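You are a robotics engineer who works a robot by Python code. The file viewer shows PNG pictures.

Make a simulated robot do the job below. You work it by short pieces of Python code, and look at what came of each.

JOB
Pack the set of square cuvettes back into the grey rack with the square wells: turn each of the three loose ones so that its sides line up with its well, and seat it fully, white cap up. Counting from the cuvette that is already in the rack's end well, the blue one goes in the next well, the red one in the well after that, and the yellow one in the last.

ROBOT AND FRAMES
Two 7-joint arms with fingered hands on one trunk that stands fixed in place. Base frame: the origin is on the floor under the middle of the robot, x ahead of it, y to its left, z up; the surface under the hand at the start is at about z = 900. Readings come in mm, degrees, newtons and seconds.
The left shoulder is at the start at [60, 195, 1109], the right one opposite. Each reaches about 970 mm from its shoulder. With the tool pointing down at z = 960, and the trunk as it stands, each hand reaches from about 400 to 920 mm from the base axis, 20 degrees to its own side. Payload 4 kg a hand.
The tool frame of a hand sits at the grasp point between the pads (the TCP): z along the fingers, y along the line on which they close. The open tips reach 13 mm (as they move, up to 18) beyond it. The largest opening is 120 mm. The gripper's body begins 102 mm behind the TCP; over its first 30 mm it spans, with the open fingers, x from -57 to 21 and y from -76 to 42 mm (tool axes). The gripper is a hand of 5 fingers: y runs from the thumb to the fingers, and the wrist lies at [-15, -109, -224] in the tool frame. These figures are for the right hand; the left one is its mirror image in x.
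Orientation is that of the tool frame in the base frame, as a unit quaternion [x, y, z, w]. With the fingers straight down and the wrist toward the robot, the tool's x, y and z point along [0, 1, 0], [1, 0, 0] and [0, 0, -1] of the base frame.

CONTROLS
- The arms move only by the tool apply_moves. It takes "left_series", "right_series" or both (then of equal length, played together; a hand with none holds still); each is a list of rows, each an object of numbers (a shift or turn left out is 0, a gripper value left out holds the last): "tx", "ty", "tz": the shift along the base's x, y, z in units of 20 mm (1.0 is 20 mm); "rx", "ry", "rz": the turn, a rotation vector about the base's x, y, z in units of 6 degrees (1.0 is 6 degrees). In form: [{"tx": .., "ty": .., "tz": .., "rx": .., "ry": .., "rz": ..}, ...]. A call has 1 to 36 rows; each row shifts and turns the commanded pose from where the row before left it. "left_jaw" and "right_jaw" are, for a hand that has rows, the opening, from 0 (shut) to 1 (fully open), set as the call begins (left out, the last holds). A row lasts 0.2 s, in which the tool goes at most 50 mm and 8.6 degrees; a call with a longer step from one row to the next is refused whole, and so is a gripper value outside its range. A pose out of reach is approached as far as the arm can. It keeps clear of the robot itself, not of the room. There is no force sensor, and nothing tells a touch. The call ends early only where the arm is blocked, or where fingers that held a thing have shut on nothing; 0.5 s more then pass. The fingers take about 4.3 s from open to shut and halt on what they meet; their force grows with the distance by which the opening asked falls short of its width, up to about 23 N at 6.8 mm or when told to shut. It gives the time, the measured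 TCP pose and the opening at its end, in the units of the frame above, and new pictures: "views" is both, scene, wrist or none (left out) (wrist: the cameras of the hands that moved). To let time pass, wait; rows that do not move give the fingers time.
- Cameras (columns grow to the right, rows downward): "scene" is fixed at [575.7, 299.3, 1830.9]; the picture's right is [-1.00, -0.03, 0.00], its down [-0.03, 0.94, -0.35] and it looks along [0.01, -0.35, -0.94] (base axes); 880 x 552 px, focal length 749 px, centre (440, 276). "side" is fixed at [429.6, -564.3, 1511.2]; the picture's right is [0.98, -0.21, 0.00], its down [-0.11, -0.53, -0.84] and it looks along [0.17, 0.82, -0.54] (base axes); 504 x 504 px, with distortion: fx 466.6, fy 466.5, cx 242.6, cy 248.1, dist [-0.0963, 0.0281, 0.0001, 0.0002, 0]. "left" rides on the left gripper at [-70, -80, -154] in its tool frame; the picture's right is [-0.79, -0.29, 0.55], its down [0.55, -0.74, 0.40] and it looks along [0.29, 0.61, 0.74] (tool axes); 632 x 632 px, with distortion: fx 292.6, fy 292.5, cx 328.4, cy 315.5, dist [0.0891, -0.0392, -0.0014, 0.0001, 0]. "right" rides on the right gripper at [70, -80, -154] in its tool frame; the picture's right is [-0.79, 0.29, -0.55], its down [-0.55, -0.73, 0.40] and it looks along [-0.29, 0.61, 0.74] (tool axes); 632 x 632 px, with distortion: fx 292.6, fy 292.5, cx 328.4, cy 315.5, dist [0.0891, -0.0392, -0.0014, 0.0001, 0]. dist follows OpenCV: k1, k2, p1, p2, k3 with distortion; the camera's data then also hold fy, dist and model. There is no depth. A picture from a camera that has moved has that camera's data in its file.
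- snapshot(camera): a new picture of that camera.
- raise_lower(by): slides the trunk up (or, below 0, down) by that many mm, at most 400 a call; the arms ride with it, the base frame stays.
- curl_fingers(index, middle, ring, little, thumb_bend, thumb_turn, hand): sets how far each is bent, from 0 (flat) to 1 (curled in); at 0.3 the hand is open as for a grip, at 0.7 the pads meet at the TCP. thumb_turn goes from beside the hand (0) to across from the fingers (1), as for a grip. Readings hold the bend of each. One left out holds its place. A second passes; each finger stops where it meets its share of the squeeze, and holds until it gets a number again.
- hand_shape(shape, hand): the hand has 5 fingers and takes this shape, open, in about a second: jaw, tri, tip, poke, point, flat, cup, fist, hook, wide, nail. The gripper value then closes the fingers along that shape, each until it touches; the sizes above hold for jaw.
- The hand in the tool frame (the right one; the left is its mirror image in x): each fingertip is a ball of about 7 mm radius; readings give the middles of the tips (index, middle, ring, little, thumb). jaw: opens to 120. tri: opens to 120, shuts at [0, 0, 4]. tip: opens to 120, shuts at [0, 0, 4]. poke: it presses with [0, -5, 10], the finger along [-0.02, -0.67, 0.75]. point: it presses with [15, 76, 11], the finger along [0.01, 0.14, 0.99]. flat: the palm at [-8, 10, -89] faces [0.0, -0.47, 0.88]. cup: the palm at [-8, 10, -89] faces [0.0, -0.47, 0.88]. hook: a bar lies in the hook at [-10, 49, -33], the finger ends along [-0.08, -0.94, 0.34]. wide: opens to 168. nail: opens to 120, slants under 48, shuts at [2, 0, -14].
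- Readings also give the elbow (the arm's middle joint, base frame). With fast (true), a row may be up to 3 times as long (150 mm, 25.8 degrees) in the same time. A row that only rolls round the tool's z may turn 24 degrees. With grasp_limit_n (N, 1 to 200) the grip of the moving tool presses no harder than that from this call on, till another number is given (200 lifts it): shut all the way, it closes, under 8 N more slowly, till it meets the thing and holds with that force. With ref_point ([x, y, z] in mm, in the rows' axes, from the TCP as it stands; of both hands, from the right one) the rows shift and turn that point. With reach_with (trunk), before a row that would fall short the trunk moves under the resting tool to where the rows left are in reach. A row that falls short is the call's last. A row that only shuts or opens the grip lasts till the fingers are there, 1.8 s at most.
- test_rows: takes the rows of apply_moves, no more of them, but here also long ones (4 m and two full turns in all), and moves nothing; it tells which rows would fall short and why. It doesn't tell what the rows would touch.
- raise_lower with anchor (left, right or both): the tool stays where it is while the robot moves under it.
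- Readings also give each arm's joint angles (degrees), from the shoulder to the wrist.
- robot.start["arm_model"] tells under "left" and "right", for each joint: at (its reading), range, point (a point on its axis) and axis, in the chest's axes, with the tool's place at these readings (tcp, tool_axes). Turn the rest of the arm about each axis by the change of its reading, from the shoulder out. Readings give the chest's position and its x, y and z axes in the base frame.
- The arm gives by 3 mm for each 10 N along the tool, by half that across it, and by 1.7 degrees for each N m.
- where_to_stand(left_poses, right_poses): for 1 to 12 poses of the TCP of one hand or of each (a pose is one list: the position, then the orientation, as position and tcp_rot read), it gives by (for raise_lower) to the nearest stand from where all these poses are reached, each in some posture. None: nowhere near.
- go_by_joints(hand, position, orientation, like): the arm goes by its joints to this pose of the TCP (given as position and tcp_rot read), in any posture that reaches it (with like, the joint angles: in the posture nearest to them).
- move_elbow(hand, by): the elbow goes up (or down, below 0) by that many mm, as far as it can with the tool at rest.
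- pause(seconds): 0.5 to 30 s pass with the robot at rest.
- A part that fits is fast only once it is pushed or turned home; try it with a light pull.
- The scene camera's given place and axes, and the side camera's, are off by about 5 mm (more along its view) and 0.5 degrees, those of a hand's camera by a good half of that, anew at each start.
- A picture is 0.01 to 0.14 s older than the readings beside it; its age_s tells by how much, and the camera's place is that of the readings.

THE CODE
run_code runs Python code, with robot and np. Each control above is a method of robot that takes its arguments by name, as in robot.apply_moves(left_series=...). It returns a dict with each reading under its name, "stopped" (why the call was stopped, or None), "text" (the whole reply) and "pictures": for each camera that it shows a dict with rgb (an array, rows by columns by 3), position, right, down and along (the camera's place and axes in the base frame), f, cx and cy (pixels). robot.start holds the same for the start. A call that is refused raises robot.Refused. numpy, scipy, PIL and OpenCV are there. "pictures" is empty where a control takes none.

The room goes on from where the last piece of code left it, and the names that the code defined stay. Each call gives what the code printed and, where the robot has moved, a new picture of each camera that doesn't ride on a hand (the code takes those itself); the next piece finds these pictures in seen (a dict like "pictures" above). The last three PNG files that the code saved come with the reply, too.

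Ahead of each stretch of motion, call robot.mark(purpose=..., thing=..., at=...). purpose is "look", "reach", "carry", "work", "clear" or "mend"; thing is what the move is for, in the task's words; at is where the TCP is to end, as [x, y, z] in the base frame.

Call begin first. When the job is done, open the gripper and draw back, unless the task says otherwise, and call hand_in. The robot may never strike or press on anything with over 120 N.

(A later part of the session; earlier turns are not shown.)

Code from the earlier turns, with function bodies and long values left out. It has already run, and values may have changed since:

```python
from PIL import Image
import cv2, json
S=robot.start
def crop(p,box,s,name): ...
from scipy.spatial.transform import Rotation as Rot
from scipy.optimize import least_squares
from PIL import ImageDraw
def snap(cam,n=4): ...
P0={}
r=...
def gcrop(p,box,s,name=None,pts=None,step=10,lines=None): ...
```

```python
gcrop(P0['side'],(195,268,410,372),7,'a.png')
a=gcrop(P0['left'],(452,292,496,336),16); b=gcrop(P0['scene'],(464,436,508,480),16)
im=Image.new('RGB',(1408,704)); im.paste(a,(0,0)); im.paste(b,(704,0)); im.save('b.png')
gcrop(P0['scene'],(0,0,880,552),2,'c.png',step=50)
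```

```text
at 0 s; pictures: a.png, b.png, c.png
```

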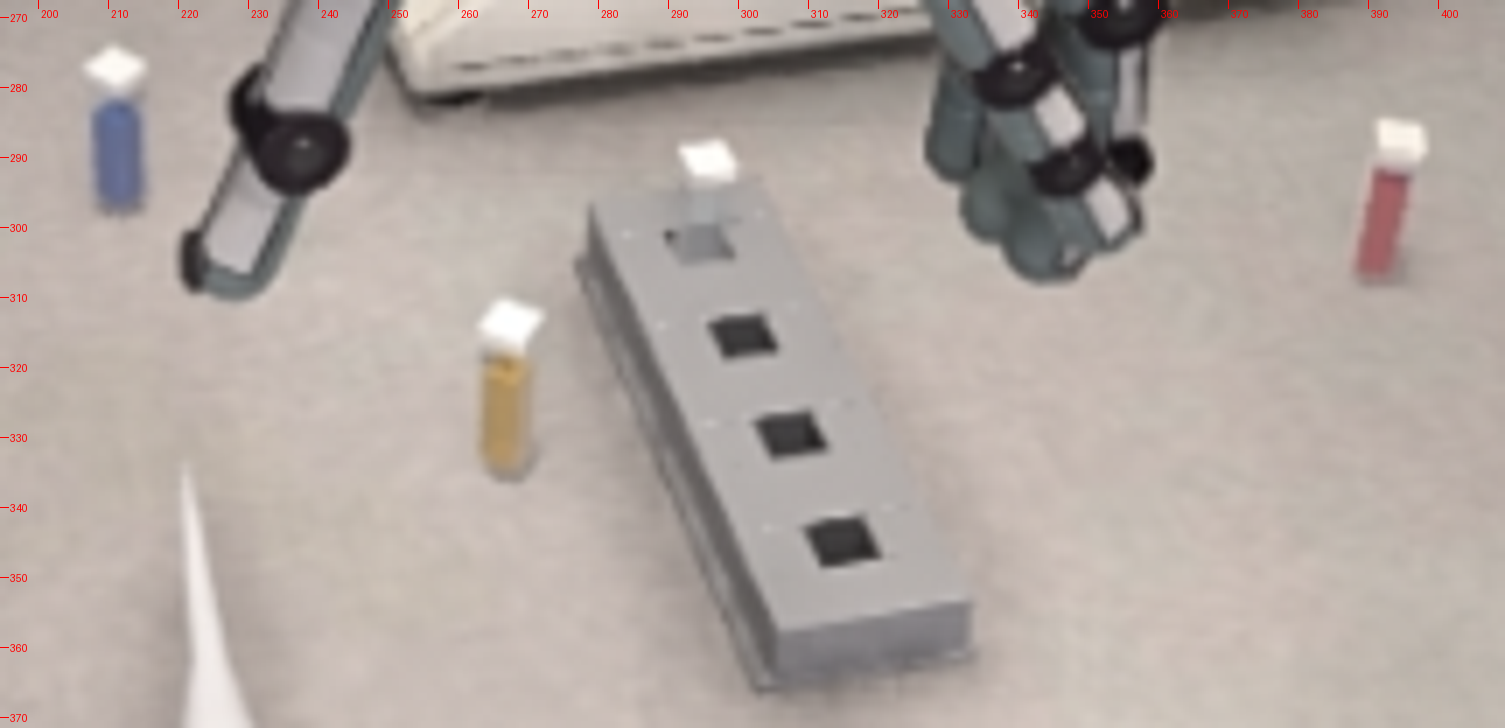

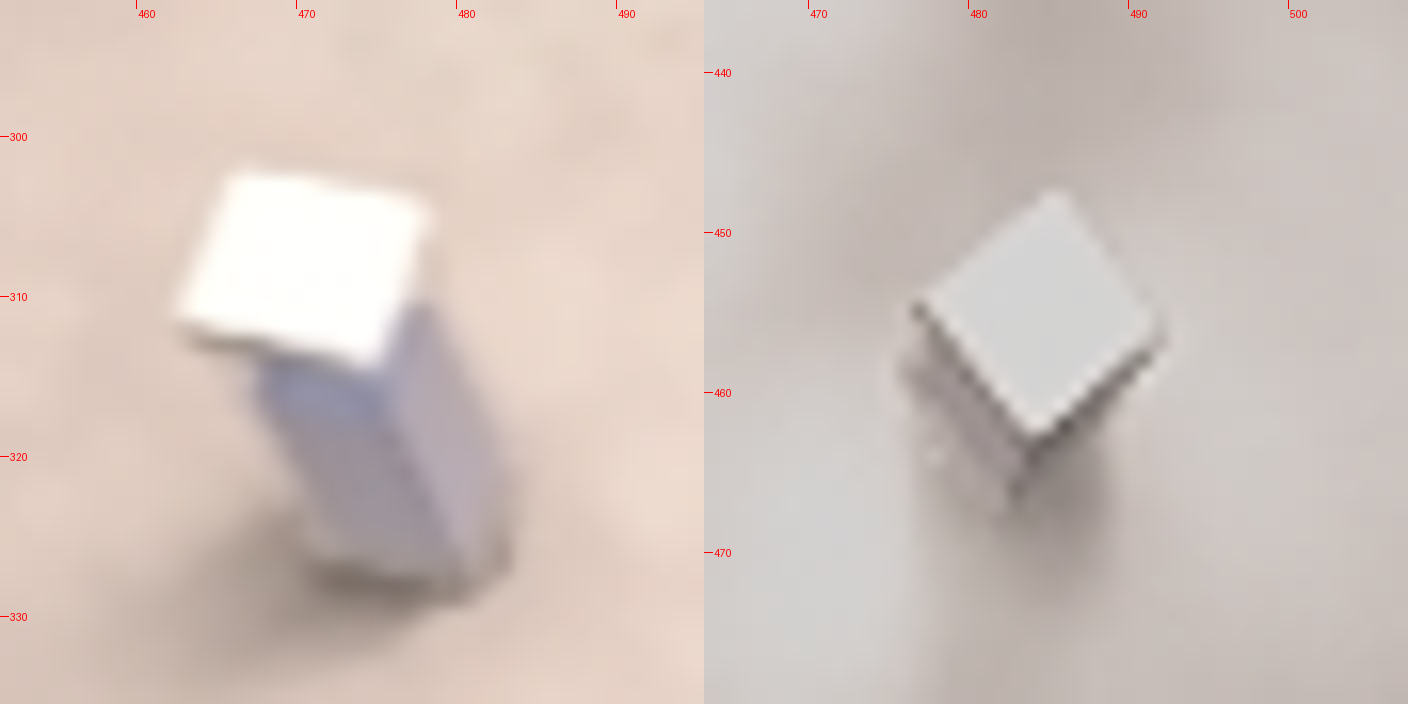

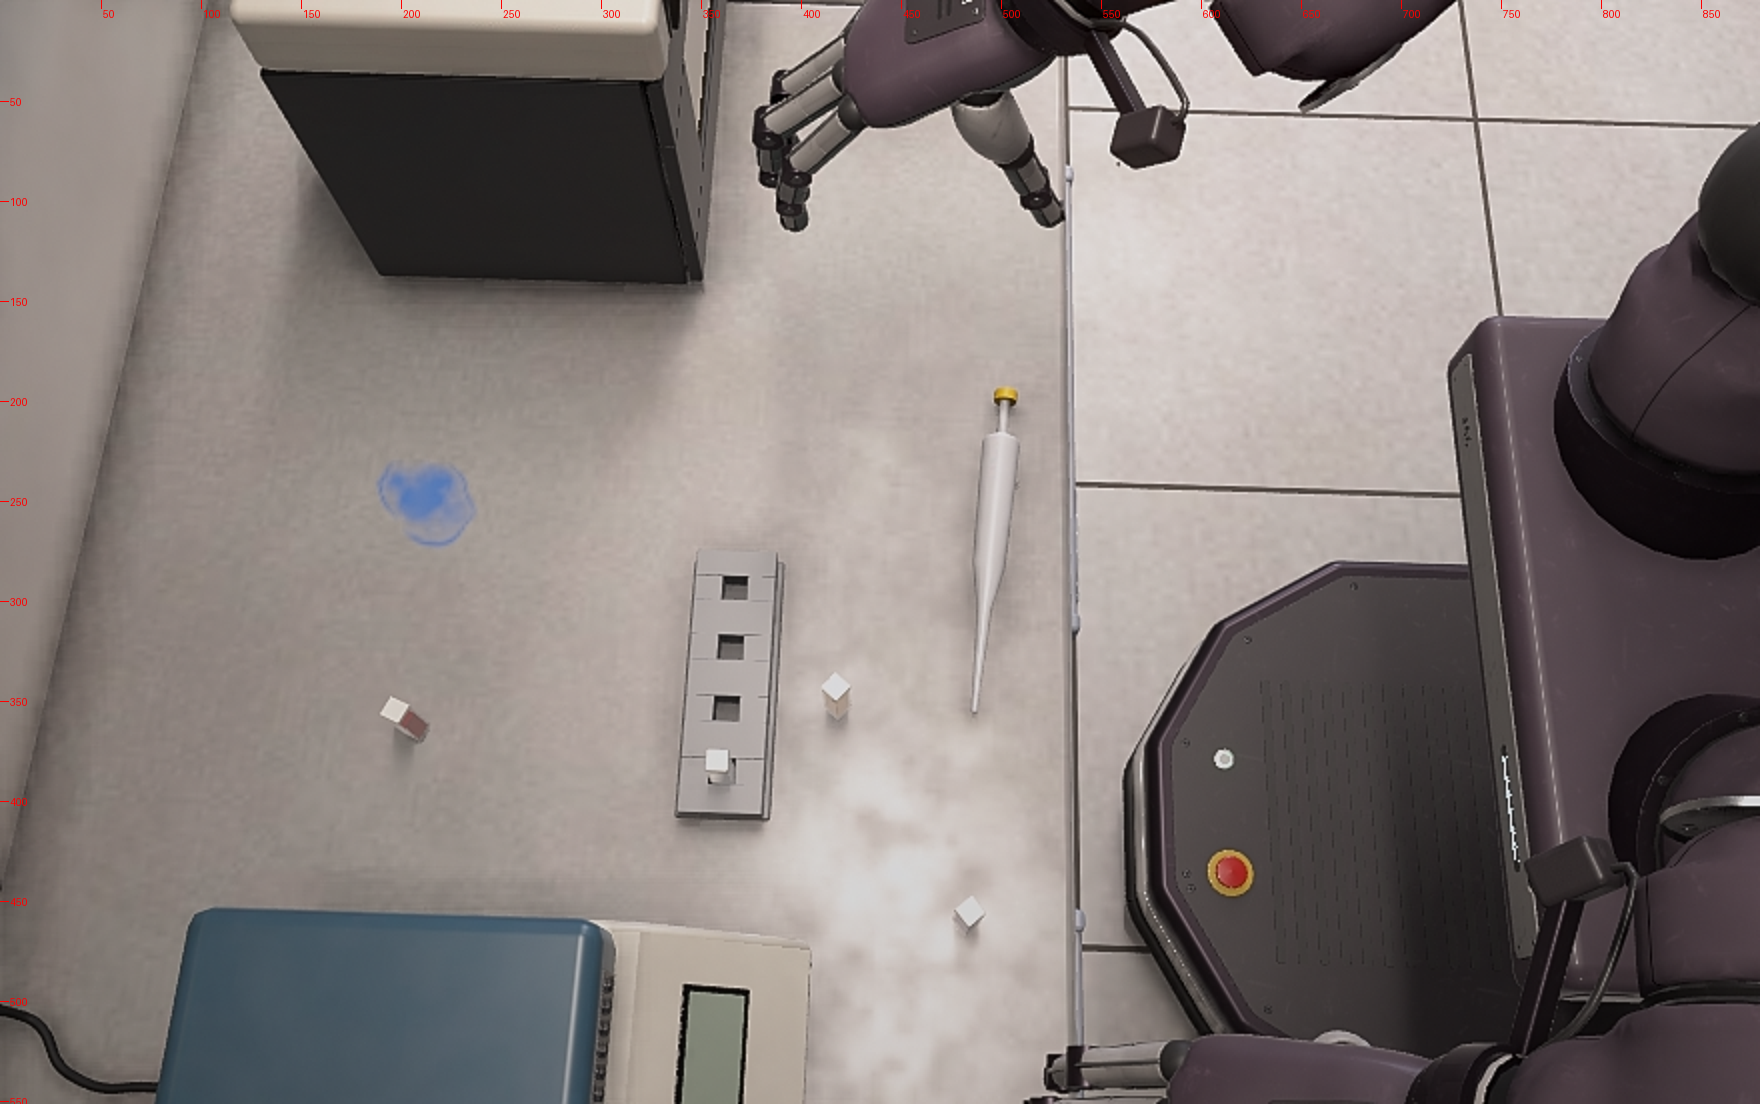

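```python
def camRT(p,corr=None):
    R=np.array([p['right'],p['down'],p['along']],float).T
    U,_,Vt=np.linalg.svd(R); R=U@Vt
    t=np.array(p['position'],float)
    if corr is not None:
        t=t+R@corr[:3]; R=R@Rot.from_rotvec(np.radians(corr[3:6])).as_matrix()
    return R,t
def proj(p,X,corr=None):
    R,t=camRT(p,corr); Xc=(np.atleast_2d(X)-t)@R
    x=Xc[:,0]/Xc[:,2]; y=Xc[:,1]/Xc[:,2]
    if 'dist' in p:
        k1,k2,p1,p2,k3=p['dist']; r2=x*x+y*y; f=1+k1*r2+k2*r2*r2+k3*r2**3
        x,y=x*f+2*p1*x*y+p2*(r2+2*x*x), y*f+p1*(r2+2*y*y)+2*p2*x*y
    return np.c_[p['f']*x+p['cx'],p.get('fy',p['f'])*y+p['cy']]
def ray(p,uv,corr=None):
    R,t=camRT(p,corr)
    K=np.array([[p['f'],0,p['cx']],[0,p.get('fy',p['f']),p['cy']],[0,0,1]])
    xy=cv2.undistortPointsIter(np.array(uv,float).reshape(1,1,2),K,np.array(p.get('dist',np.zeros(5))),None,None,(3,100,1e-9)).ravel() if hasattr(cv2,'undistortPointsIter') else cv2.undistortPoints(np.array(uv,float).reshape(1,1,2),K,np.array(p.get('dist',np.zeros(5)))).ravel()
    d=R@np.r_[xy,1]; return t,d/np.linalg.norm(d)
def onz(p,uv,z,corr=None):
    t,d=ray(p,uv,corr); return t+d*(z-t[2])/d[2]
def C(o,s): return lambda X,Y:(o[0]+X/s-.5,o[1]+Y/s-.5)
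OBS=[]  # (pic,key,uv,sigma)
def add(p,c,obj,pts,sig=0.35):
    for (sx,sy),q in zip([(1,-1),(-1,-1),(-1,1),(1,1)],pts):
        if q is not None: OBS.append((p,(obj,sx,sy),c(*q),sig))
def addc(p,c,obj,q,sig=0.35): OBS.append((p,(obj,0,0),c(*q),sig))
p=P0['scene'];c=C((330,268),9)
add(p,c,'W3',[(282,178),(398,181),(394,288),(276,286)]);add(p,c,'W2',[(262,441),(380,445),(376,557),(256,554)])
add(p,c,'W1',[(243,718),(363,721),(357,835),(235,830)]);add(p,c,'W0',[None,(343,1000),None,(215,1116)])
add(p,c,'c0',[(208,961),(309,963),(305,1058),(205,1054)]);add(p,c,'R',[(168,62),(525,69),(460,1250),(80,1240)],.5)
add(p,c,'cy',[(790,612),(858,677),(793,741),(726,679)])
add(p,C((180,335),16),'cr',[(245,205),(397,275),(305,422),(160,350)])
add(p,C((464-44,436),16),'cb',[(1057,187),(1163,328),(1033,437),(922,297)])
p=P0['left'];c=C((400,110),7)
add(p,c,'W3',[(1083,230),(1141,263),(1056,324),(999,291)]);add(p,c,'W2',[(873,383),(925,414),(844,473),(793,439)])
add(p,c,'W1',[(675,525),(721,559),(645,614),(599,579)]);add(p,c,'W0',[None,(530,694),None,None])
add(p,c,'c0',[(453,561),(491,595),(431,638),(393,605)]);add(p,c,'R',[(1106,128),(1318,233),(427,848),(300,724)],.5)
add(p,c,'cy',[(992,579),(986,640),(884,655),(893,594)]);add(p,c,'cr',[(133,125),(140,160),(84,188),(79,152)],.5)
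add(p,C((452,292),16),'cb',[(432,198),(380,366),(177,318),(230,168)],.5)
p=P0['right'];c=C((5,150),7)
add(p,c,'W1',[(718,771),(645,827),(542,769),(621,711)]);add(p,c,'W2',[(951,910),(886,969),(793,913),(861,854)])
add(p,c,'W3',[(1169,1040),(1111,1099),(1026,1047),(1085,987)]);add(p,c,'W0',[(466,620),(386,676),(276,611),None])
add(p,c,'R',[(1310,1024),(1144,1224),(52,610),None],.5)
add(p,c,'c0',[(436,502),(362,550),(271,490),(343,442)],.6)
add(p,c,'cy',[(385,1052),(258,1062),(236,975),(360,966)],.6); add(p,c,'cr',[(1325,119),(1272,126),(1236,74),(1287,69)],.5)
p=P0['side'];c=C((195,268),7)
add(p,c,'W1',[(780,352),(724,359),(708,319),(764,313)]);add(p,c,'W2',[(829,451),(771,459),(753,416),(811,410)])
add(p,c,'W3',[(882,560),(822,569),(803,523),(863,515)]);add(p,c,'R',[(972,601),(778,631),(592,200),None],.5)
addc(p,c,'cb',(115,66),.5);addc(p,c,'cy',(511,319),.5);addc(p,c,'c0',(708,158),.5);addc(p,c,'cr',(1402,136),.5)
par=dict(rx=675,ry=60,ryaw=0,rz=920,pitch=40,ww=16,rL=85,rW=25,cw=12.5,cz=947,c0z=950,
  c0x=675,c0y=120,c0a=0,cyx=605,cyy=70,cya=-45,crx=880,cry=90,cra=-25,cbx=520,cby=200,cba=-50)
CAMS=['scene','side','left','right']
def pt(P,key):
    o,sx,sy=key
    def rz(a): a=np.radians(a); return np.array([[np.cos(a),-np.sin(a)],[np.sin(a),np.cos(a)]])
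    if o[0]=='W':
        return np.r_[np.array([P['rx'],P['ry']])+rz(P['ryaw'])@[sx*P['ww']/2,(1.5-int(o[1]))*P['pitch']+sy*P['ww']/2],P['rz']]
    if o=='R': return np.r_[np.array([P['rx'],P['ry']])+rz(P['ryaw'])@[sx*P['rW'],sy*P['rL']],P['rz']]
    if o=='fix': return np.array(sx,float)
    return np.r_[np.array([P[o+'x'],P[o+'y']])+rz(P[o+'a'])@[sx*P['cw']/2,sy*P['cw']/2],P['c0z'] if o[1] in '0123' else P['cz']]
def BA(verbose=True):
    global par,CORR
    keys=list(par); n=len(keys)
    pics=[]
    for o in OBS:
        if not any(o[0] is q for q in pics): pics.append(o[0])
    hp=[q for q in pics if q['name'] in('left','right')]
    def un(x): return dict(zip(keys,x[:n])),{c:x[n+6*i:n+6*i+6] for i,c in enumerate(CAMS)},x[n+24:].reshape(-1,6)
    def res(x):
        P,K,E=un(x); r=[]
        for q in pics:
            oo=[o for o in OBS if o[0] is q]; k=K[q['name']].copy()
            for j,h in enumerate(hp):
                if h is q: k=k+E[j]
            uv=proj(q,np.array([pt(P,o[1]) for o in oo]),k)
            r+=list(((uv-np.array([o[2] for o in oo]))/np.array([o[3] for o in oo])[:,None]).ravel())
        for c in CAMS:
            s=1 if c in('scene','side') else .55
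            r+=list(K[c]/(s*np.array([3,3,5,.3,.3,.3])))
        r+=list((E/np.array([.3,.3,.3,.08,.08,.08])).ravel())
        return np.array(r)
    x0=np.r_[[par[k] for k in keys],np.zeros(24+6*len(hp))]
    s=least_squares(res,x0,loss='soft_l1',f_scale=2)
    par,CORR,E=un(s.x); sd=np.sqrt(np.diag(np.linalg.pinv(s.jac.T@s.jac)))
    for j,h in enumerate(hp): h['E']=E[j]
    if verbose:
        print('rms',np.sqrt(np.mean(s.fun**2)),'max',np.abs(s.fun).max())
        print(', '.join(f'{k}={par[k]:.2f}±{sd[i]:.2f}' for i,k in enumerate(keys)))
        for c in CAMS: print(c,CORR[c].round(2))
BA()
for w in range(4): print(pt(par,(f'W{w}',0,0)).round(1))
def tri(lst):
    A=np.zeros((3,3));b=np.zeros(3)
    for p,uv in lst:
        t,d=ray(p,uv,CORR[p['name']]); M=np.eye(3)-np.outer(d,d); A+=M;b+=M@t
    X=np.linalg.solve(A,b); return X.round(1),[np.round(proj(p,X,CORR[p['name']])[0]-uv,1) for p,uv in lst]
print('rack base corner',tri([(P0['left'],C((400,110),7)(458,915)),(P0['right'],C((5,150),7)(60,705)),(P0['scene'],C((330,268),9)(494,1277))]))
print('yellow base',tri([(P0['left'],C((400,110),7)(985,820)),(P0['right'],C((5,150),7)(308,1192))]))
sc=P0['scene'];k=CORR['scene']
for nm,uv,z in [('spec front corner',(405,472),930),('spec lid corner',(300,460),1040),('spec lid far',(100,455),1040),('box base',(351,142),900),('box base far',(190,137),900),('pip tip',(487,356),905),('pip end',(502,197),910),('wall',(0,440),900),('wall',(100,10),900)]:
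    print(nm,onz(sc,uv,z,k).round(0))
print('box top',tri([(sc,(118,12)),(P0['right'],(462,184)),(P0['side'],(441,321))]))
print('lid',tri([(sc,(297,463)),(P0['left'],(353,186))]), tri([(sc,(101,457)),(P0['left'],(316,131)),(P0['side'],(393,204))]))
print('front',tri([(sc,(405,472)),(P0['left'],(426,279))]))
```

```text
rms 0.6194457087587341 max 2.177965063402618
rx=674.44±2.25, ry=49.23±1.55, ryaw=-0.15±0.14, rz=930.55±3.08, pitch=39.47±0.23, ww=15.79±0.13, rL=84.22±0.50, rW=25.24±0.25, cw=12.84±0.13, cz=956.13±2.93, c0z=961.05±2.90, c0x=674.80±2.21, c0y=108.29±1.54, c0a=0.33±0.91, cyx=606.69±1.96, cyy=60.09±1.49, cya=-41.02±0.88, crx=870.62±3.18, cry=81.97±1.70, cra=-23.42±1.13, cbx=524.30±1.74, cby=190.49±1.60, cba=-49.85±1.09
scene [ 0.1  -0.63 -0.51  0.12  0.26  0.12]
side [-1.49 -2.07  5.92  0.09  0.01  0.01]
left [ 0.08  1.49  2.86 -0.13 -0.14  0.09]
right [ 2.57 -0.02  0.66 -0.05  0.11 -0.17]
[674.6 108.4 930.5]
[674.5  69.  930.5]
[674.4  29.5 930.5]
[674.3 -10.  930.5]
rack base corner (array([645.5, 133.1, 910.2]), [array([0.1, 0.3]), array([ 0.2, -0.4]), array([ 0.1, -0.2])])
yellow base (array([598.3,  59.8, 907.6]), [array([-0.4, -0.2]), array([-0.1,  0.5])])
spec front corner [616. 209. 930.]
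spec lid corner [ 720.  212. 1040.]
spec lid far [ 927.  213. 1040.]
box base [ 715. -247.  900.]
box base far [ 944. -248.  900.]
pip tip [519.  61. 905.]
pip end [ 501. -162.  910.]
wall [1115.  183.  900.]
wall [1114. -465.  900.]
box top (array([ 834.1, -198.4, 1187.6]), [array([85.1, 24.9]), array([-22.6,  11. ]), array([ 70.1, -44.3])])
lid (array([ 719.4,  217.7, 1057.8]), [array([-0. ,  1.3]), array([ 0.7, -0.7])]) (array([ 915.4,  217.5, 1060.9]), [array([0.8, 0.9]), array([-1.5, -1.8]), array([-0.3,  1.5])])
front (array([616.2, 208.8, 924.6]), [array([-0. , -0.1]), array([-0.1,  0.1])])
at 0 s; pictures: none, as the robot has not moved
```

```python
R0=Rot.from_matrix(np.array([[0,1,0],[1,0,0],[0,0,-1.]]).T)
def ori(yaw,lean=0,roll=0):
    # lean>0: fingers point outward (wrist back)
    return Rot.from_euler('z',yaw,degrees=True)*Rot.from_euler('y',-lean,degrees=True)*Rot.from_euler('x',roll,degrees=True)*R0
def row(dp,dR):
    rv=np.degrees(dR.as_rotvec())/6; dp=np.array(dp)/20
    return dict(tx=float(dp[0]),ty=float(dp[1]),tz=float(dp[2]),rx=float(rv[0]),ry=float(rv[1]),rz=float(rv[2]))
def test(wps,hand='left',st=None):
    st=st or S
    p=np.array(st[hand+'_position']);R=Rot.from_quat(st[hand+'_tcp_rot']);rows=[]
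    for q,Q in wps:
        rows.append(row(np.array(q)-p,Q*R.inv()));p=np.array(q);R=Q
    return robot.test_rows(**{hand+'_series':rows})['text']
for lean in (0,4,8,12):
    print(lean,test([((524,190,1010),ori(-50)),((524,190,948),ori(-50)),((524,190,1020),ori(-50)),((674,69,1020),ori(0)),((674,69,953),ori(0)),((674,69,1000),ori(0)),((870,82,995),ori(-23.4,lean)),((870,82,948),ori(-23.4,lean))]))
    print(robot.where_to_stand(left_poses=[[870,82,z]+list(ori(-23.4,lean).as_quat()) for z in (948,995)])['text'])
```

```text
0 left hand would fall short: row 7 (row 7: the arm is stretched; short by 6.0 mm and 1.0 degrees; another posture of the arm reaches the last pose; with reach_with the robot looks for a place from which the rows are in reach)
left fingertips at the last pose, as now bent (base frame): [[929.0, 50.0, 943.0], [936.0, 66.0, 943.0], [943.0, 81.0, 948.0], [950.0, 95.0, 966.0], [808.0, 109.0, 946.0]]
by: None
4 every row is in reach
left fingertips at the last pose, as now bent (base frame): [[929.0, 50.0, 948.0], [936.0, 66.0, 948.0], [943.0, 81.0, 953.0], [949.0, 95.0, 971.0], [809.0, 109.0, 941.0]]
by: None
8 every row is in reach
left fingertips at the last pose, as now bent (base frame): [[929.0, 50.0, 952.0], [936.0, 66.0, 952.0], [943.0, 82.0, 957.0], [947.0, 96.0, 975.0], [809.0, 109.0, 936.0]]
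by: None
12 every row is in reach
left fingertips at the last pose, as now bent (base frame): [[929.0, 51.0, 957.0], [935.0, 66.0, 957.0], [942.0, 82.0, 962.0], [945.0, 97.0, 980.0], [810.0, 108.0, 932.0]]
by: 0.0
at 0 s; pictures: scene, side
```

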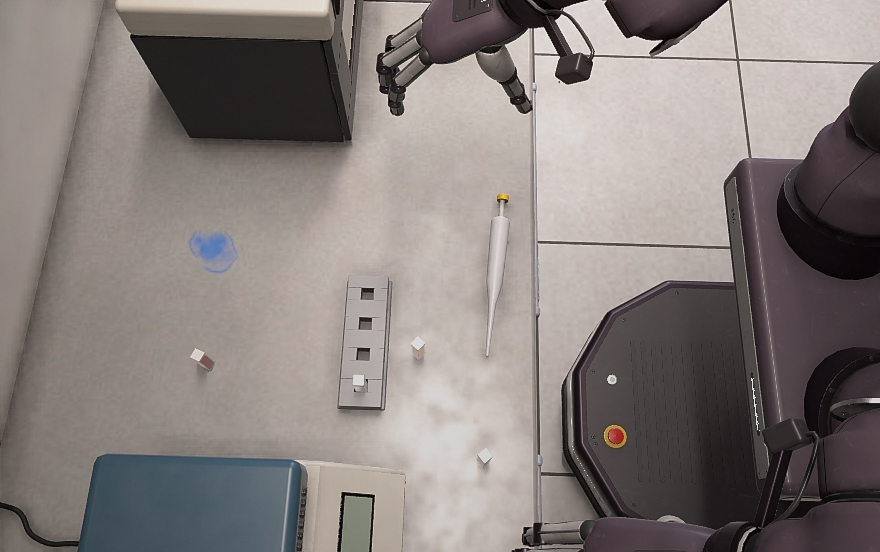

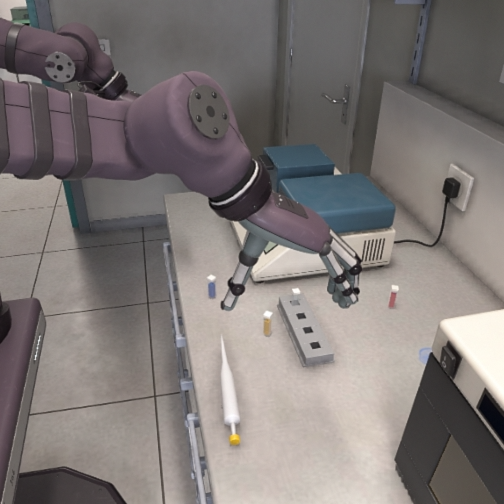

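```python
print(test([((524,190,1010),ori(-50)),((607,60,1000),ori(-41)),((607,60,948),ori(-41)),((607,60,1000),ori(-41)),((674,-10,995),ori(0)),((674,-10,953),ori(0)),((674,-10,1010),ori(0))]))
CMD=dict(p=np.array(S['left_position'],float),R=Rot.from_quat(S['left_tcp_rot']))
def brief(r):
    R=Rot.from_quat(r['left_tcp_rot'])
    print('t',r['clock'],'stopped',r['stopped'],'pos',r['left_position'],'ypr',(R*R0.inv()).as_euler('ZYX',degrees=True).round(2),'open',r['left_opening'],'tips',r['left_fingertips'],'bend',r['left_bend'],'chest',r['chest position'])
def path_rows(wps,v=35,w=7,minrows=2,ease=True):
    # polyline through the waypoints, corners rounded by the even sampling, eased at both ends
    ps=[CMD['p']]+[np.array(q,float) for q,_ in wps]; Rs=[CMD['R']]+[Q for _,Q in wps]
    L=[max(np.linalg.norm(ps[i+1]-ps[i])/v,np.degrees((Rs[i+1]*Rs[i].inv()).magnitude())/w,1e-6) for i in range(len(wps))]
    T=np.r_[0,np.cumsum(L)]; n=max(minrows,int(np.ceil(T[-1]+(1.5 if ease else 0))))
    wt=np.ones(n)
    if ease and n>=4: wt[0]=wt[-1]=.45; wt[1]=wt[-2]=.8
    s=np.cumsum(wt)/wt.sum()*T[-1]; rows=[];p=ps[0];R=Rs[0]
    for t in s:
        i=min(np.searchsorted(T,t-1e-9)-1,len(L)-1); a=(t-T[i])/L[i]
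        q=ps[i]+a*(ps[i+1]-ps[i]); Q=Rot.from_rotvec(a*(Rs[i+1]*Rs[i].inv()).as_rotvec())*Rs[i]
        rows.append(row(q-p,Q*R.inv()));p=q;R=Q
    return rows
def go(wps,jaw=None,v=35,w=7,minrows=2,ease=True,**kw):
    global LAST
    rows=path_rows(wps,v,w,minrows,ease)
    if jaw is not None: kw['left_jaw']=jaw
    r=robot.apply_moves(left_series=rows,**kw); LAST=r
    CMD['p']=np.array(wps[-1][0],float);CMD['R']=wps[-1][1]
    brief(r)
    if r['stopped'] or np.linalg.norm(CMD['p']-r['left_position'])>3: print(r['text'])
    return r
robot.mark(purpose='reach',thing='blue cuvette',at=[524,190,948])
r=robot.hand_shape(shape='tip',hand='left'); brief(r)
r=go([((515,200,1035),ori(-45)),((524.3,190.5,990),ori(-49.8))],jaw=0.36,v=25,w=5)
L1,_=snap('left'); gcrop(L1,(0,0,632,632),2,'a.png',step=50)
```

```text
every row is in reach
left fingertips at the last pose, as now bent (base frame): [[741.0, -15.0, 1005.0], [741.0, 2.0, 1005.0], [742.0, 19.0, 1010.0], [743.0, 34.0, 1028.0], [607.0, -10.0, 1008.0]]
t 0.9 stopped None pos [429.8, 292.4, 1156.0] ypr [-0.08  0.16 -0.  ] open 119.9 tips [[0.5, 67.5, 4.9], [8.7, -7.1, -52.8], [24.0, -10.4, -59.3], [38.5, -12.2, -66.7], [0.0, -67.4, 1.5]] bend [0.3, 0.92, 0.92, 0.93, 0.3, 0.97] chest [0.4, -0.1, 1107.9]
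t 4.9 stopped None pos [524.9, 191.3, 988.4] ypr [-4.965e+01 -4.000e-02  1.100e-01] open 42.7 tips [[0.2, 27.8, 5.1], [7.6, -6.8, -57.0], [24.5, -9.8, -64.9], [37.2, -10.6, -73.1], [0.1, -29.6, 4.9]] bend [0.56, 0.93, 0.95, 0.96, 0.56, 1.0] chest [2.0, 0.8, 1108.9]
at 5 s; pictures: scene, side, a.png
```

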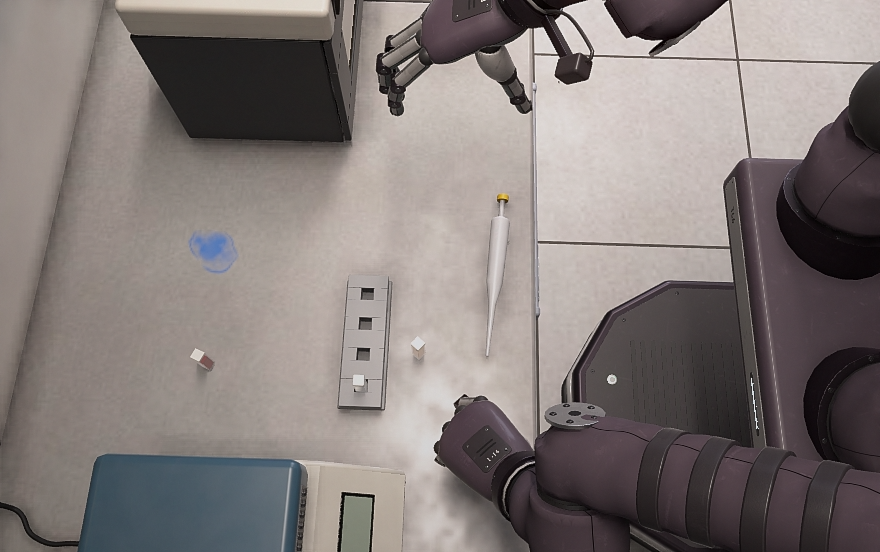

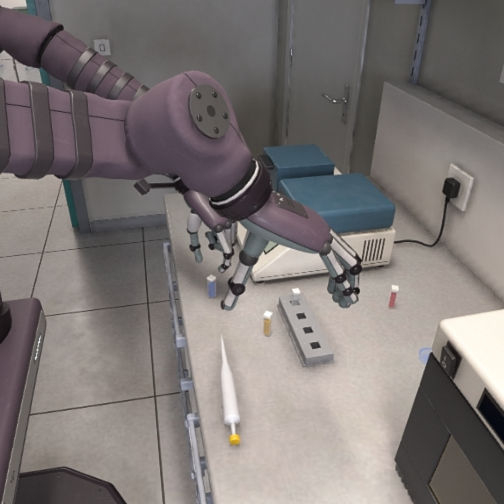

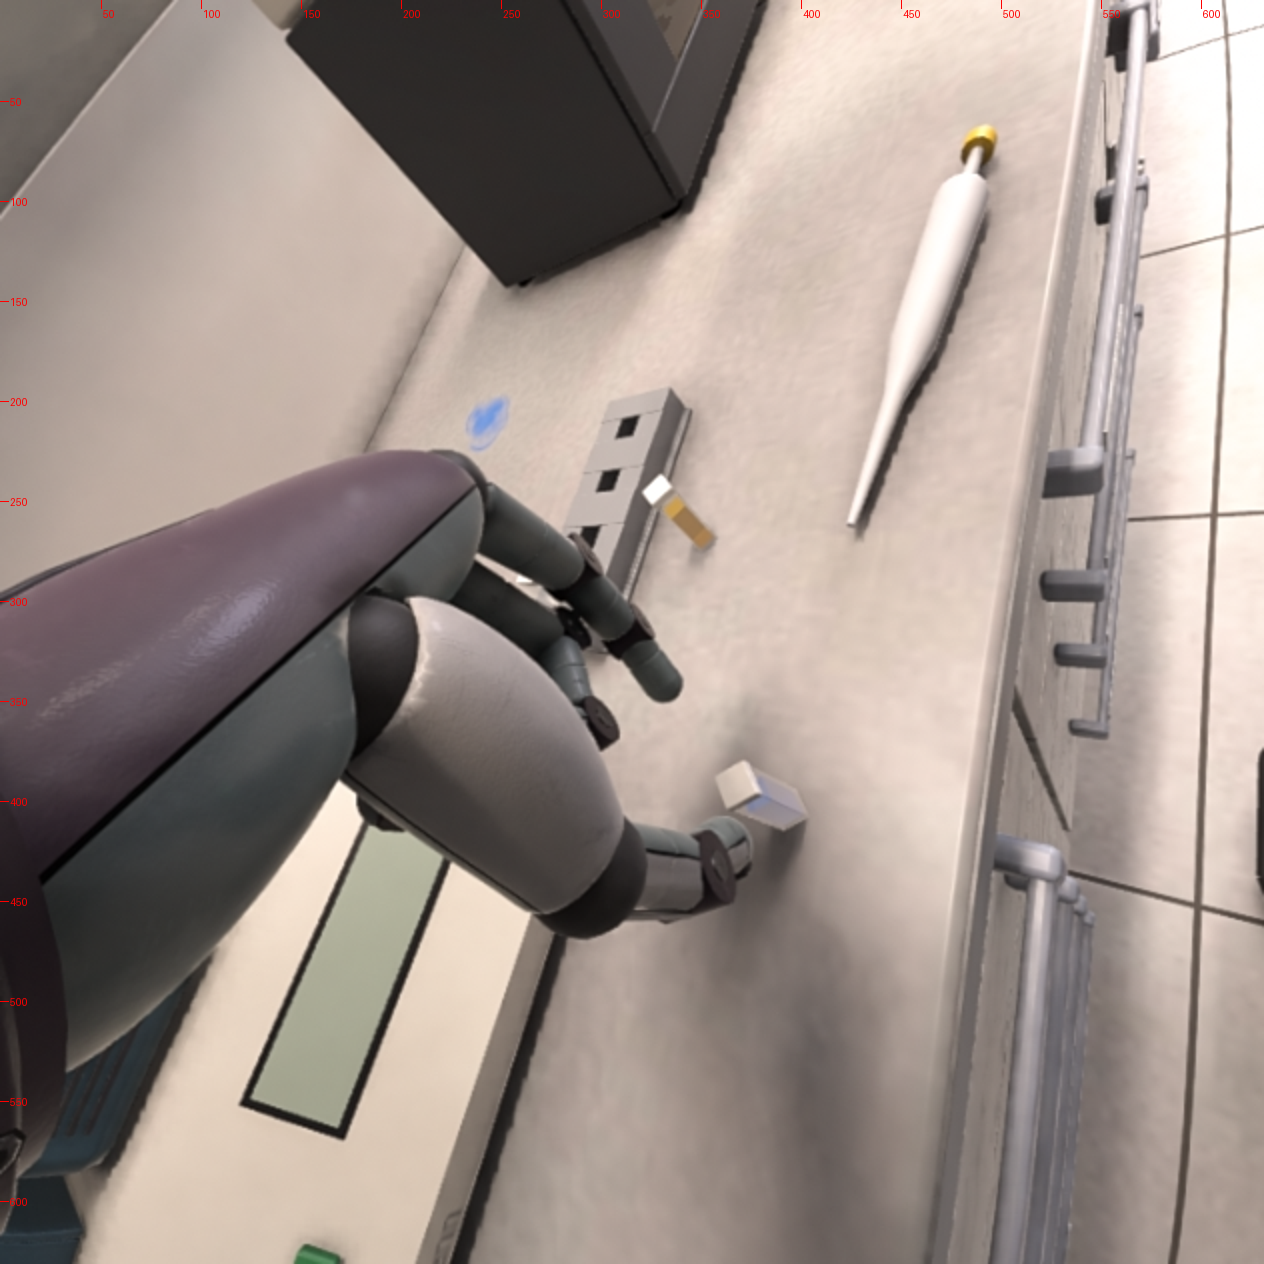

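```python
def tips(r,hand='left'):
    return np.array(r[hand+'_position'])+Rot.from_quat(r[hand+'_tcp_rot']).apply(r[hand+'_fingertips'])
r1=LAST
gcrop(L1,(280,185,370,285),11,'a.png')
gcrop(L1,(305,315,415,455),9,'b.png',pts=proj(L1,tips(r1)[[0,4]],CORR['left']))
sd1,_=snap('side')
gcrop(sd1,(180,215,250,305),12,'c.png',pts=proj(sd1,tips(r1)[[0,4]],CORR['side']))
print({k:v for k,v in L1.items() if k!='rgb'})
for q,r in ((L1,r1),(P0['left'],S)):
    Rt=Rot.from_quat(r['left_tcp_rot']); print(Rt.inv().apply(q['position']-np.array(r['left_position'])), Rt.inv().apply([q['right'],q['down'],q['along']]).round(4))
```

```text
{'position': array([ 420.4,  205.9, 1143.5]), 'right': array([-0.7861, -0.2866, -0.5475]), 'down': array([-0.0566,  0.9157, -0.398 ]), 'along': array([ 0.6154, -0.2818, -0.736 ]), 'f': 292.6, 'cx': 328.4, 'cy': 315.5, 'fy': 292.5, 'dist': array([ 0.0891, -0.0392, -0.0014,  0.0001,  0.    ]), 'model': 'radial', 'age_s': 0.122, 'name': 'left'}
[ -69.89864941  -78.67618109 -155.28572806] [[-0.7857 -0.2909  0.5458]
 [ 0.549  -0.7348  0.3985]
 [ 0.2852  0.6127  0.737 ]]
[ -69.41274479  -79.93387723 -152.67451042] [[-0.7854 -0.2886  0.5476]
 [ 0.5482 -0.7353  0.3988]
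 [ 0.2875  0.6134  0.7357]]
at 5 s; pictures: a.png, b.png, c.png
```

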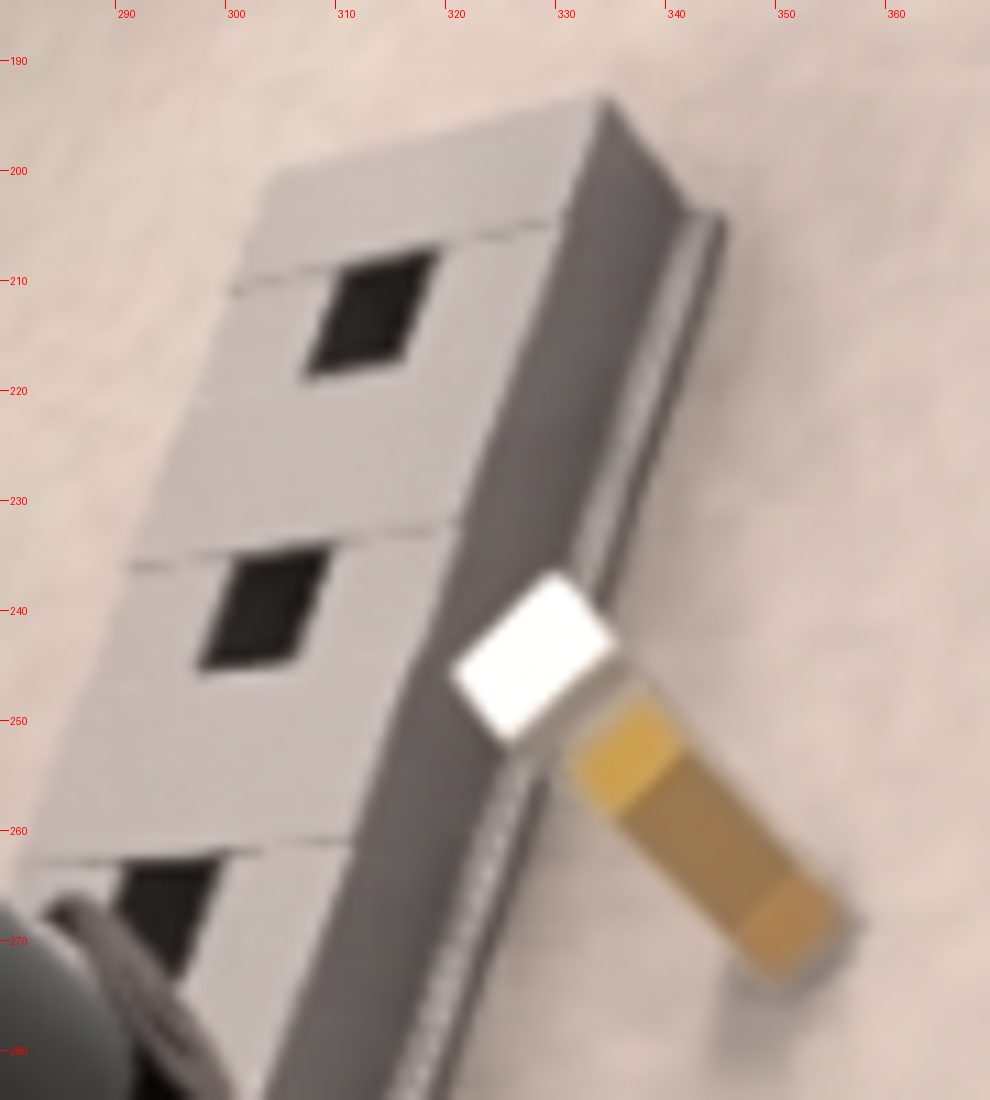

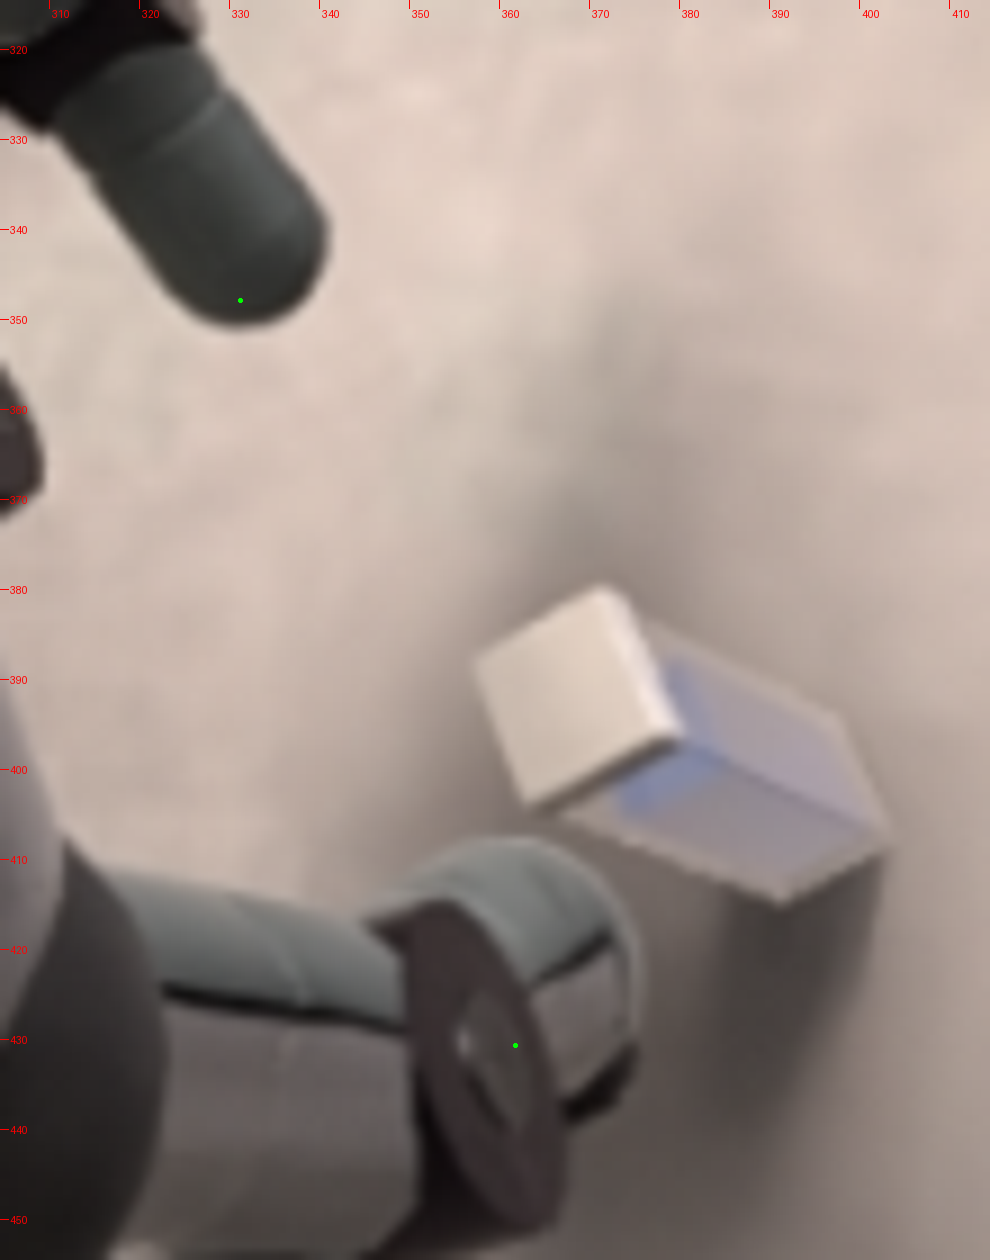

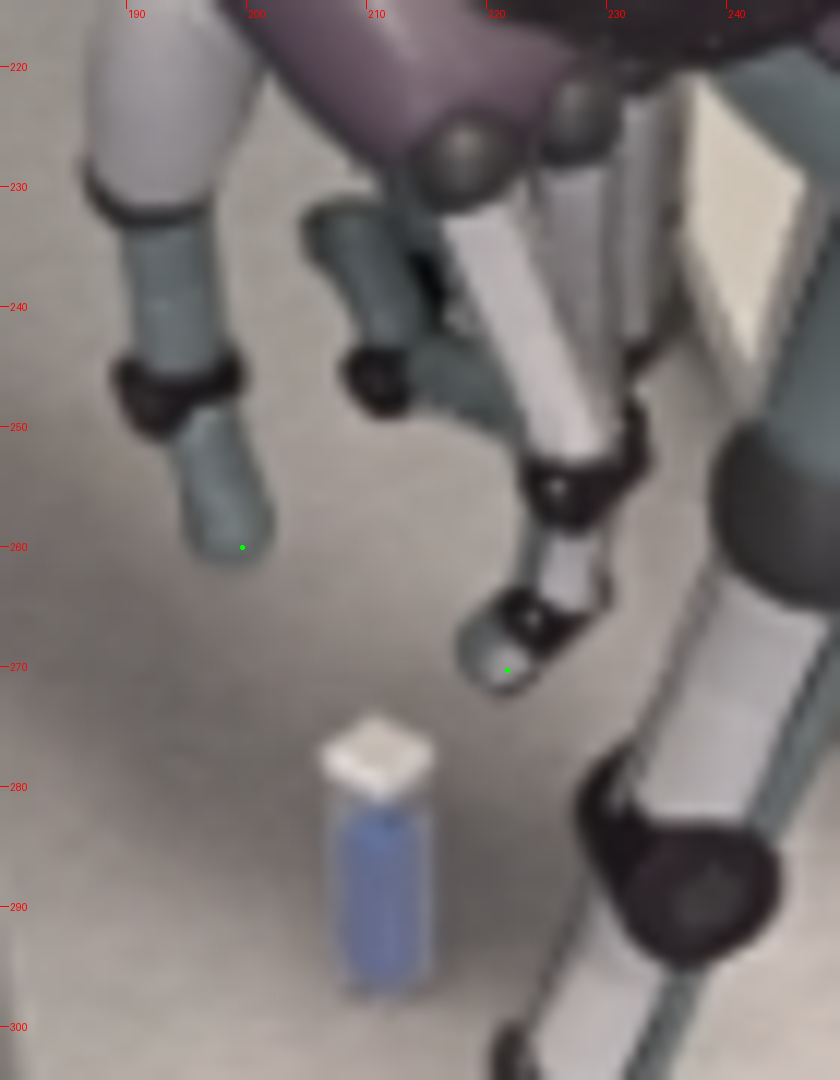

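```python
ESIG=np.array([.6,.6,.6,.12,.12,.12])
def BA(verbose=True):
    global par,CORR
    keys=list(par); n=len(keys)
    pics=[]
    for o in OBS:
        if not any(o[0] is q for q in pics): pics.append(o[0])
    hp=[q for q in pics if q['name'] in('left','right')]
    groups=[[o for o in OBS if o[0] is q] for q in pics]
    def un(x): return dict(zip(keys,x[:n])),{c:x[n+6*i:n+6*i+6] for i,c in enumerate(CAMS)},x[n+24:].reshape(-1,6)
    def res(x):
        P,K,E=un(x); r=[]
        for q,oo in zip(pics,groups):
            k=K[q['name']].copy()
            for j,h in enumerate(hp):
                if h is q: k=k+E[j]
            uv=proj(q,np.array([pt(P,o[1]) for o in oo]),k)
            r+=list(((uv-np.array([o[2] for o in oo]))/np.array([o[3] for o in oo])[:,None]).ravel())
        for c in CAMS:
            s=1 if c in('scene','side') else .6
            r+=list(K[c]/(s*np.array([4,4,6,.4,.4,.4])))
        r+=list((E/ESIG).ravel())
        return np.array(r)
    x0=np.r_[[par[k] for k in keys],np.zeros(24+6*len(hp))]
    s=least_squares(res,x0,loss='soft_l1',f_scale=2)
    par,CORR,E=un(s.x); sd=np.sqrt(np.diag(np.linalg.pinv(s.jac.T@s.jac)))
    for j,h in enumerate(hp): h['E']=E[j]
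    if verbose:
        print('rms',np.sqrt(np.mean(s.fun**2)),'max',np.abs(s.fun).max(),'cost',s.cost)
        print(', '.join(f'{k}={par[k]:.2f}±{sd[i]:.2f}' for i,k in enumerate(keys)))
        for c in CAMS: print(c,CORR[c].round(2))
        print(E.round(2))
        i=0
        for q,oo in zip(pics,groups):
            for o in oo:
                e=s.fun[i:i+2]; i+=2
                if o[1][0]=='fix' or np.abs(e).max()>2.5: print(q['name'],o[1][0] if o[1][0]=='fix' else o[1],(e*o[3]).round(1))
p=L1;c=C((280,185),11)
add(p,c,'W3',[(343,266),(442,244),(402,362),(302,381)]);add(p,c,'W2',[(237,555),(335,542),(297,661),(196,673)])
add(p,c,'W1',[(125,863),(225,855),None,None]);add(p,c,'R',[(275,172),(606,92),None,None],.5)
add(p,c,'cy',[(556,569),(617,643),(507,744),(450,673)])
add(p,C((305,315),9),'cb',[(598,583),(667,727),(526,806),(472,661)])
BA()
N0=len(OBS)
T=tips(r1)
c=C((305,315),9)
OBS.append((L1,('fix',T[0],0),c(239,238),1.1));OBS.append((L1,('fix',T[4],0),c(515,966),1.3))
c=C((180,215),12)
OBS.append((sd1,('fix',T[0],0),c(499,653),.6));OBS.append((sd1,('fix',T[4],0),c(228,522),.6))
BA()
```

```text
rms 0.6046634508956295 max 2.4517874721898028 cost 53.77164839725684
rx=675.89±2.00, ry=48.67±1.50, ryaw=-0.15±0.17, rz=927.15±3.03, pitch=39.73±0.21, ww=15.83±0.12, rL=84.73±0.46, rW=25.39±0.23, cw=12.89±0.12, cz=952.95±2.90, c0z=958.01±2.92, c0x=676.23±1.97, c0y=108.09±1.43, c0a=0.34±0.92, cyx=607.80±1.70, cyy=59.62±1.38, cya=-41.17±0.76, crx=873.16±2.94, cry=81.68±1.81, cra=-23.39±1.13, cbx=524.83±1.41, cby=190.65±1.30, cba=-49.40±0.70
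scene [-0.82 -0.63 -2.43  0.11  0.26  0.1 ]
side [-1.54 -1.31  2.81 -0.01  0.07  0.  ]
left [ 0.49  1.49  1.99 -0.24 -0.24  0.17]
right [ 3.24  0.14  1.69 -0.1   0.11 -0.23]
[[ 0.07  0.15  0.26 -0.03 -0.03  0.03]
 [ 0.17  0.01  0.05 -0.02  0.03 -0.05]
 [-0.04 -0.06 -0.2  -0.02 -0.02  0.01]]
rms 0.622216514592879 max 2.604693630433498 cost 58.129210804678365
rx=678.30±1.05, ry=51.12±0.84, ryaw=-0.08±0.17, rz=923.05±1.13, pitch=39.99±0.15, ww=15.94±0.11, rL=85.29±0.34, rW=25.58±0.21, cw=12.98±0.11, cz=949.09±1.06, c0z=954.18±1.10, c0x=678.50±1.01, c0y=110.89±0.75, c0a=0.42±0.92, cyx=609.64±0.87, cyy=62.02±0.72, cya=-41.10±0.75, crx=877.06±1.67, cry=84.57±1.18, cra=-23.33±1.13, cbx=525.86±0.67, cby=193.80±0.52, cba=-49.30±0.70
scene [-0.89  0.16 -5.94 -0.02  0.15  0.04]
side [-1.07 -0.96  1.7  -0.05  0.1  -0.05]
left [ 0.33  4.68  3.26 -0.28 -0.32  0.1 ]
right [ 1.71 -0.55  2.98 -0.04  0.11 -0.25]
[[-0.31 -0.16  0.49  0.01 -0.12  0.01]
 [ 0.1  -0.03  0.08 -0.01  0.03 -0.06]
 [ 0.34  0.39 -0.39 -0.07  0.04  0.01]]
left ('cy', -1, -1) [-0.9  0.1]
left fix [0.1 0.6]
left fix [-0.4  1. ]
side fix [-0.2 -0.4]
side fix [0.4 0.4]
at 5 s; pictures: none, as the robot has not moved
```

```python
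robot.mark(purpose='reach',thing='blue cuvette',at=[526,193,943])
r2=go([((525.6,192.6,944),ori(-49.4))],jaw=0.23,v=14)
L2,_=snap('left'); sd2,_=snap('side')
def box(c,Rm,w=13,h=48.5):
    # c: centre of the top face
    V={(a,b,k):np.array(c)+Rm.apply([a*w/2,b*w/2,-k*h]) for a in(-1,1) for b in(-1,1) for k in(0,1)}
    o=[(1,-1),(-1,-1),(-1,1),(1,1),(1,-1)]
    return [np.array([V[a,b,k] for a,b in o]) for k in(0,1)]+[np.array([V[a,b,0],V[a,b,1]]) for a,b in o[:4]]
def cuv(o): return box(pt(par,(o,0,0)),Rot.from_euler('z',par[o+'a'],degrees=True))
def pl(p,Ls): return [proj(p,L,CORR[p['name']]+p.get('E',0)) for L in Ls]
gcrop(L2,(305,340,405,440),10,'a.png',pts=proj(L2,tips(r2)[[0,4]],CORR['left']),lines=pl(L2,cuv('cb')))
gcrop(sd2,(180,235,250,305),12,'b.png',pts=proj(sd2,tips(r2)[[0,4]],CORR['side']),lines=pl(sd2,cuv('cb')))
def camtcp(q):
    Rc,t=camRT(q); M=np.array([[-0.7855,-0.2897,0.5467],[0.5486,-0.735,0.3986],[0.2863,0.613,0.7364]]).T
    Rt=Rot.from_matrix(Rc@M.T); return t-Rt.apply([-70,-79.6,-154]),Rt
print(camtcp(L2)[0])
```

```text
t 6.6 stopped None pos [526.2, 192.8, 944.1] ypr [-49.29   0.15  -0.07] open 27.0 tips [[-0.1, 20.9, 4.8], [7.6, -6.8, -57.0], [24.1, -9.7, -66.1], [37.2, -10.6, -73.1], [0.2, -20.7, 2.8]] bend [0.61, 0.93, 0.95, 0.96, 0.61, 1.0] chest [2.0, 0.8, 1108.9]
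[526.1756421  192.30774908 943.57033506]
at 7 s; pictures: scene, side, a.png, b.png
```

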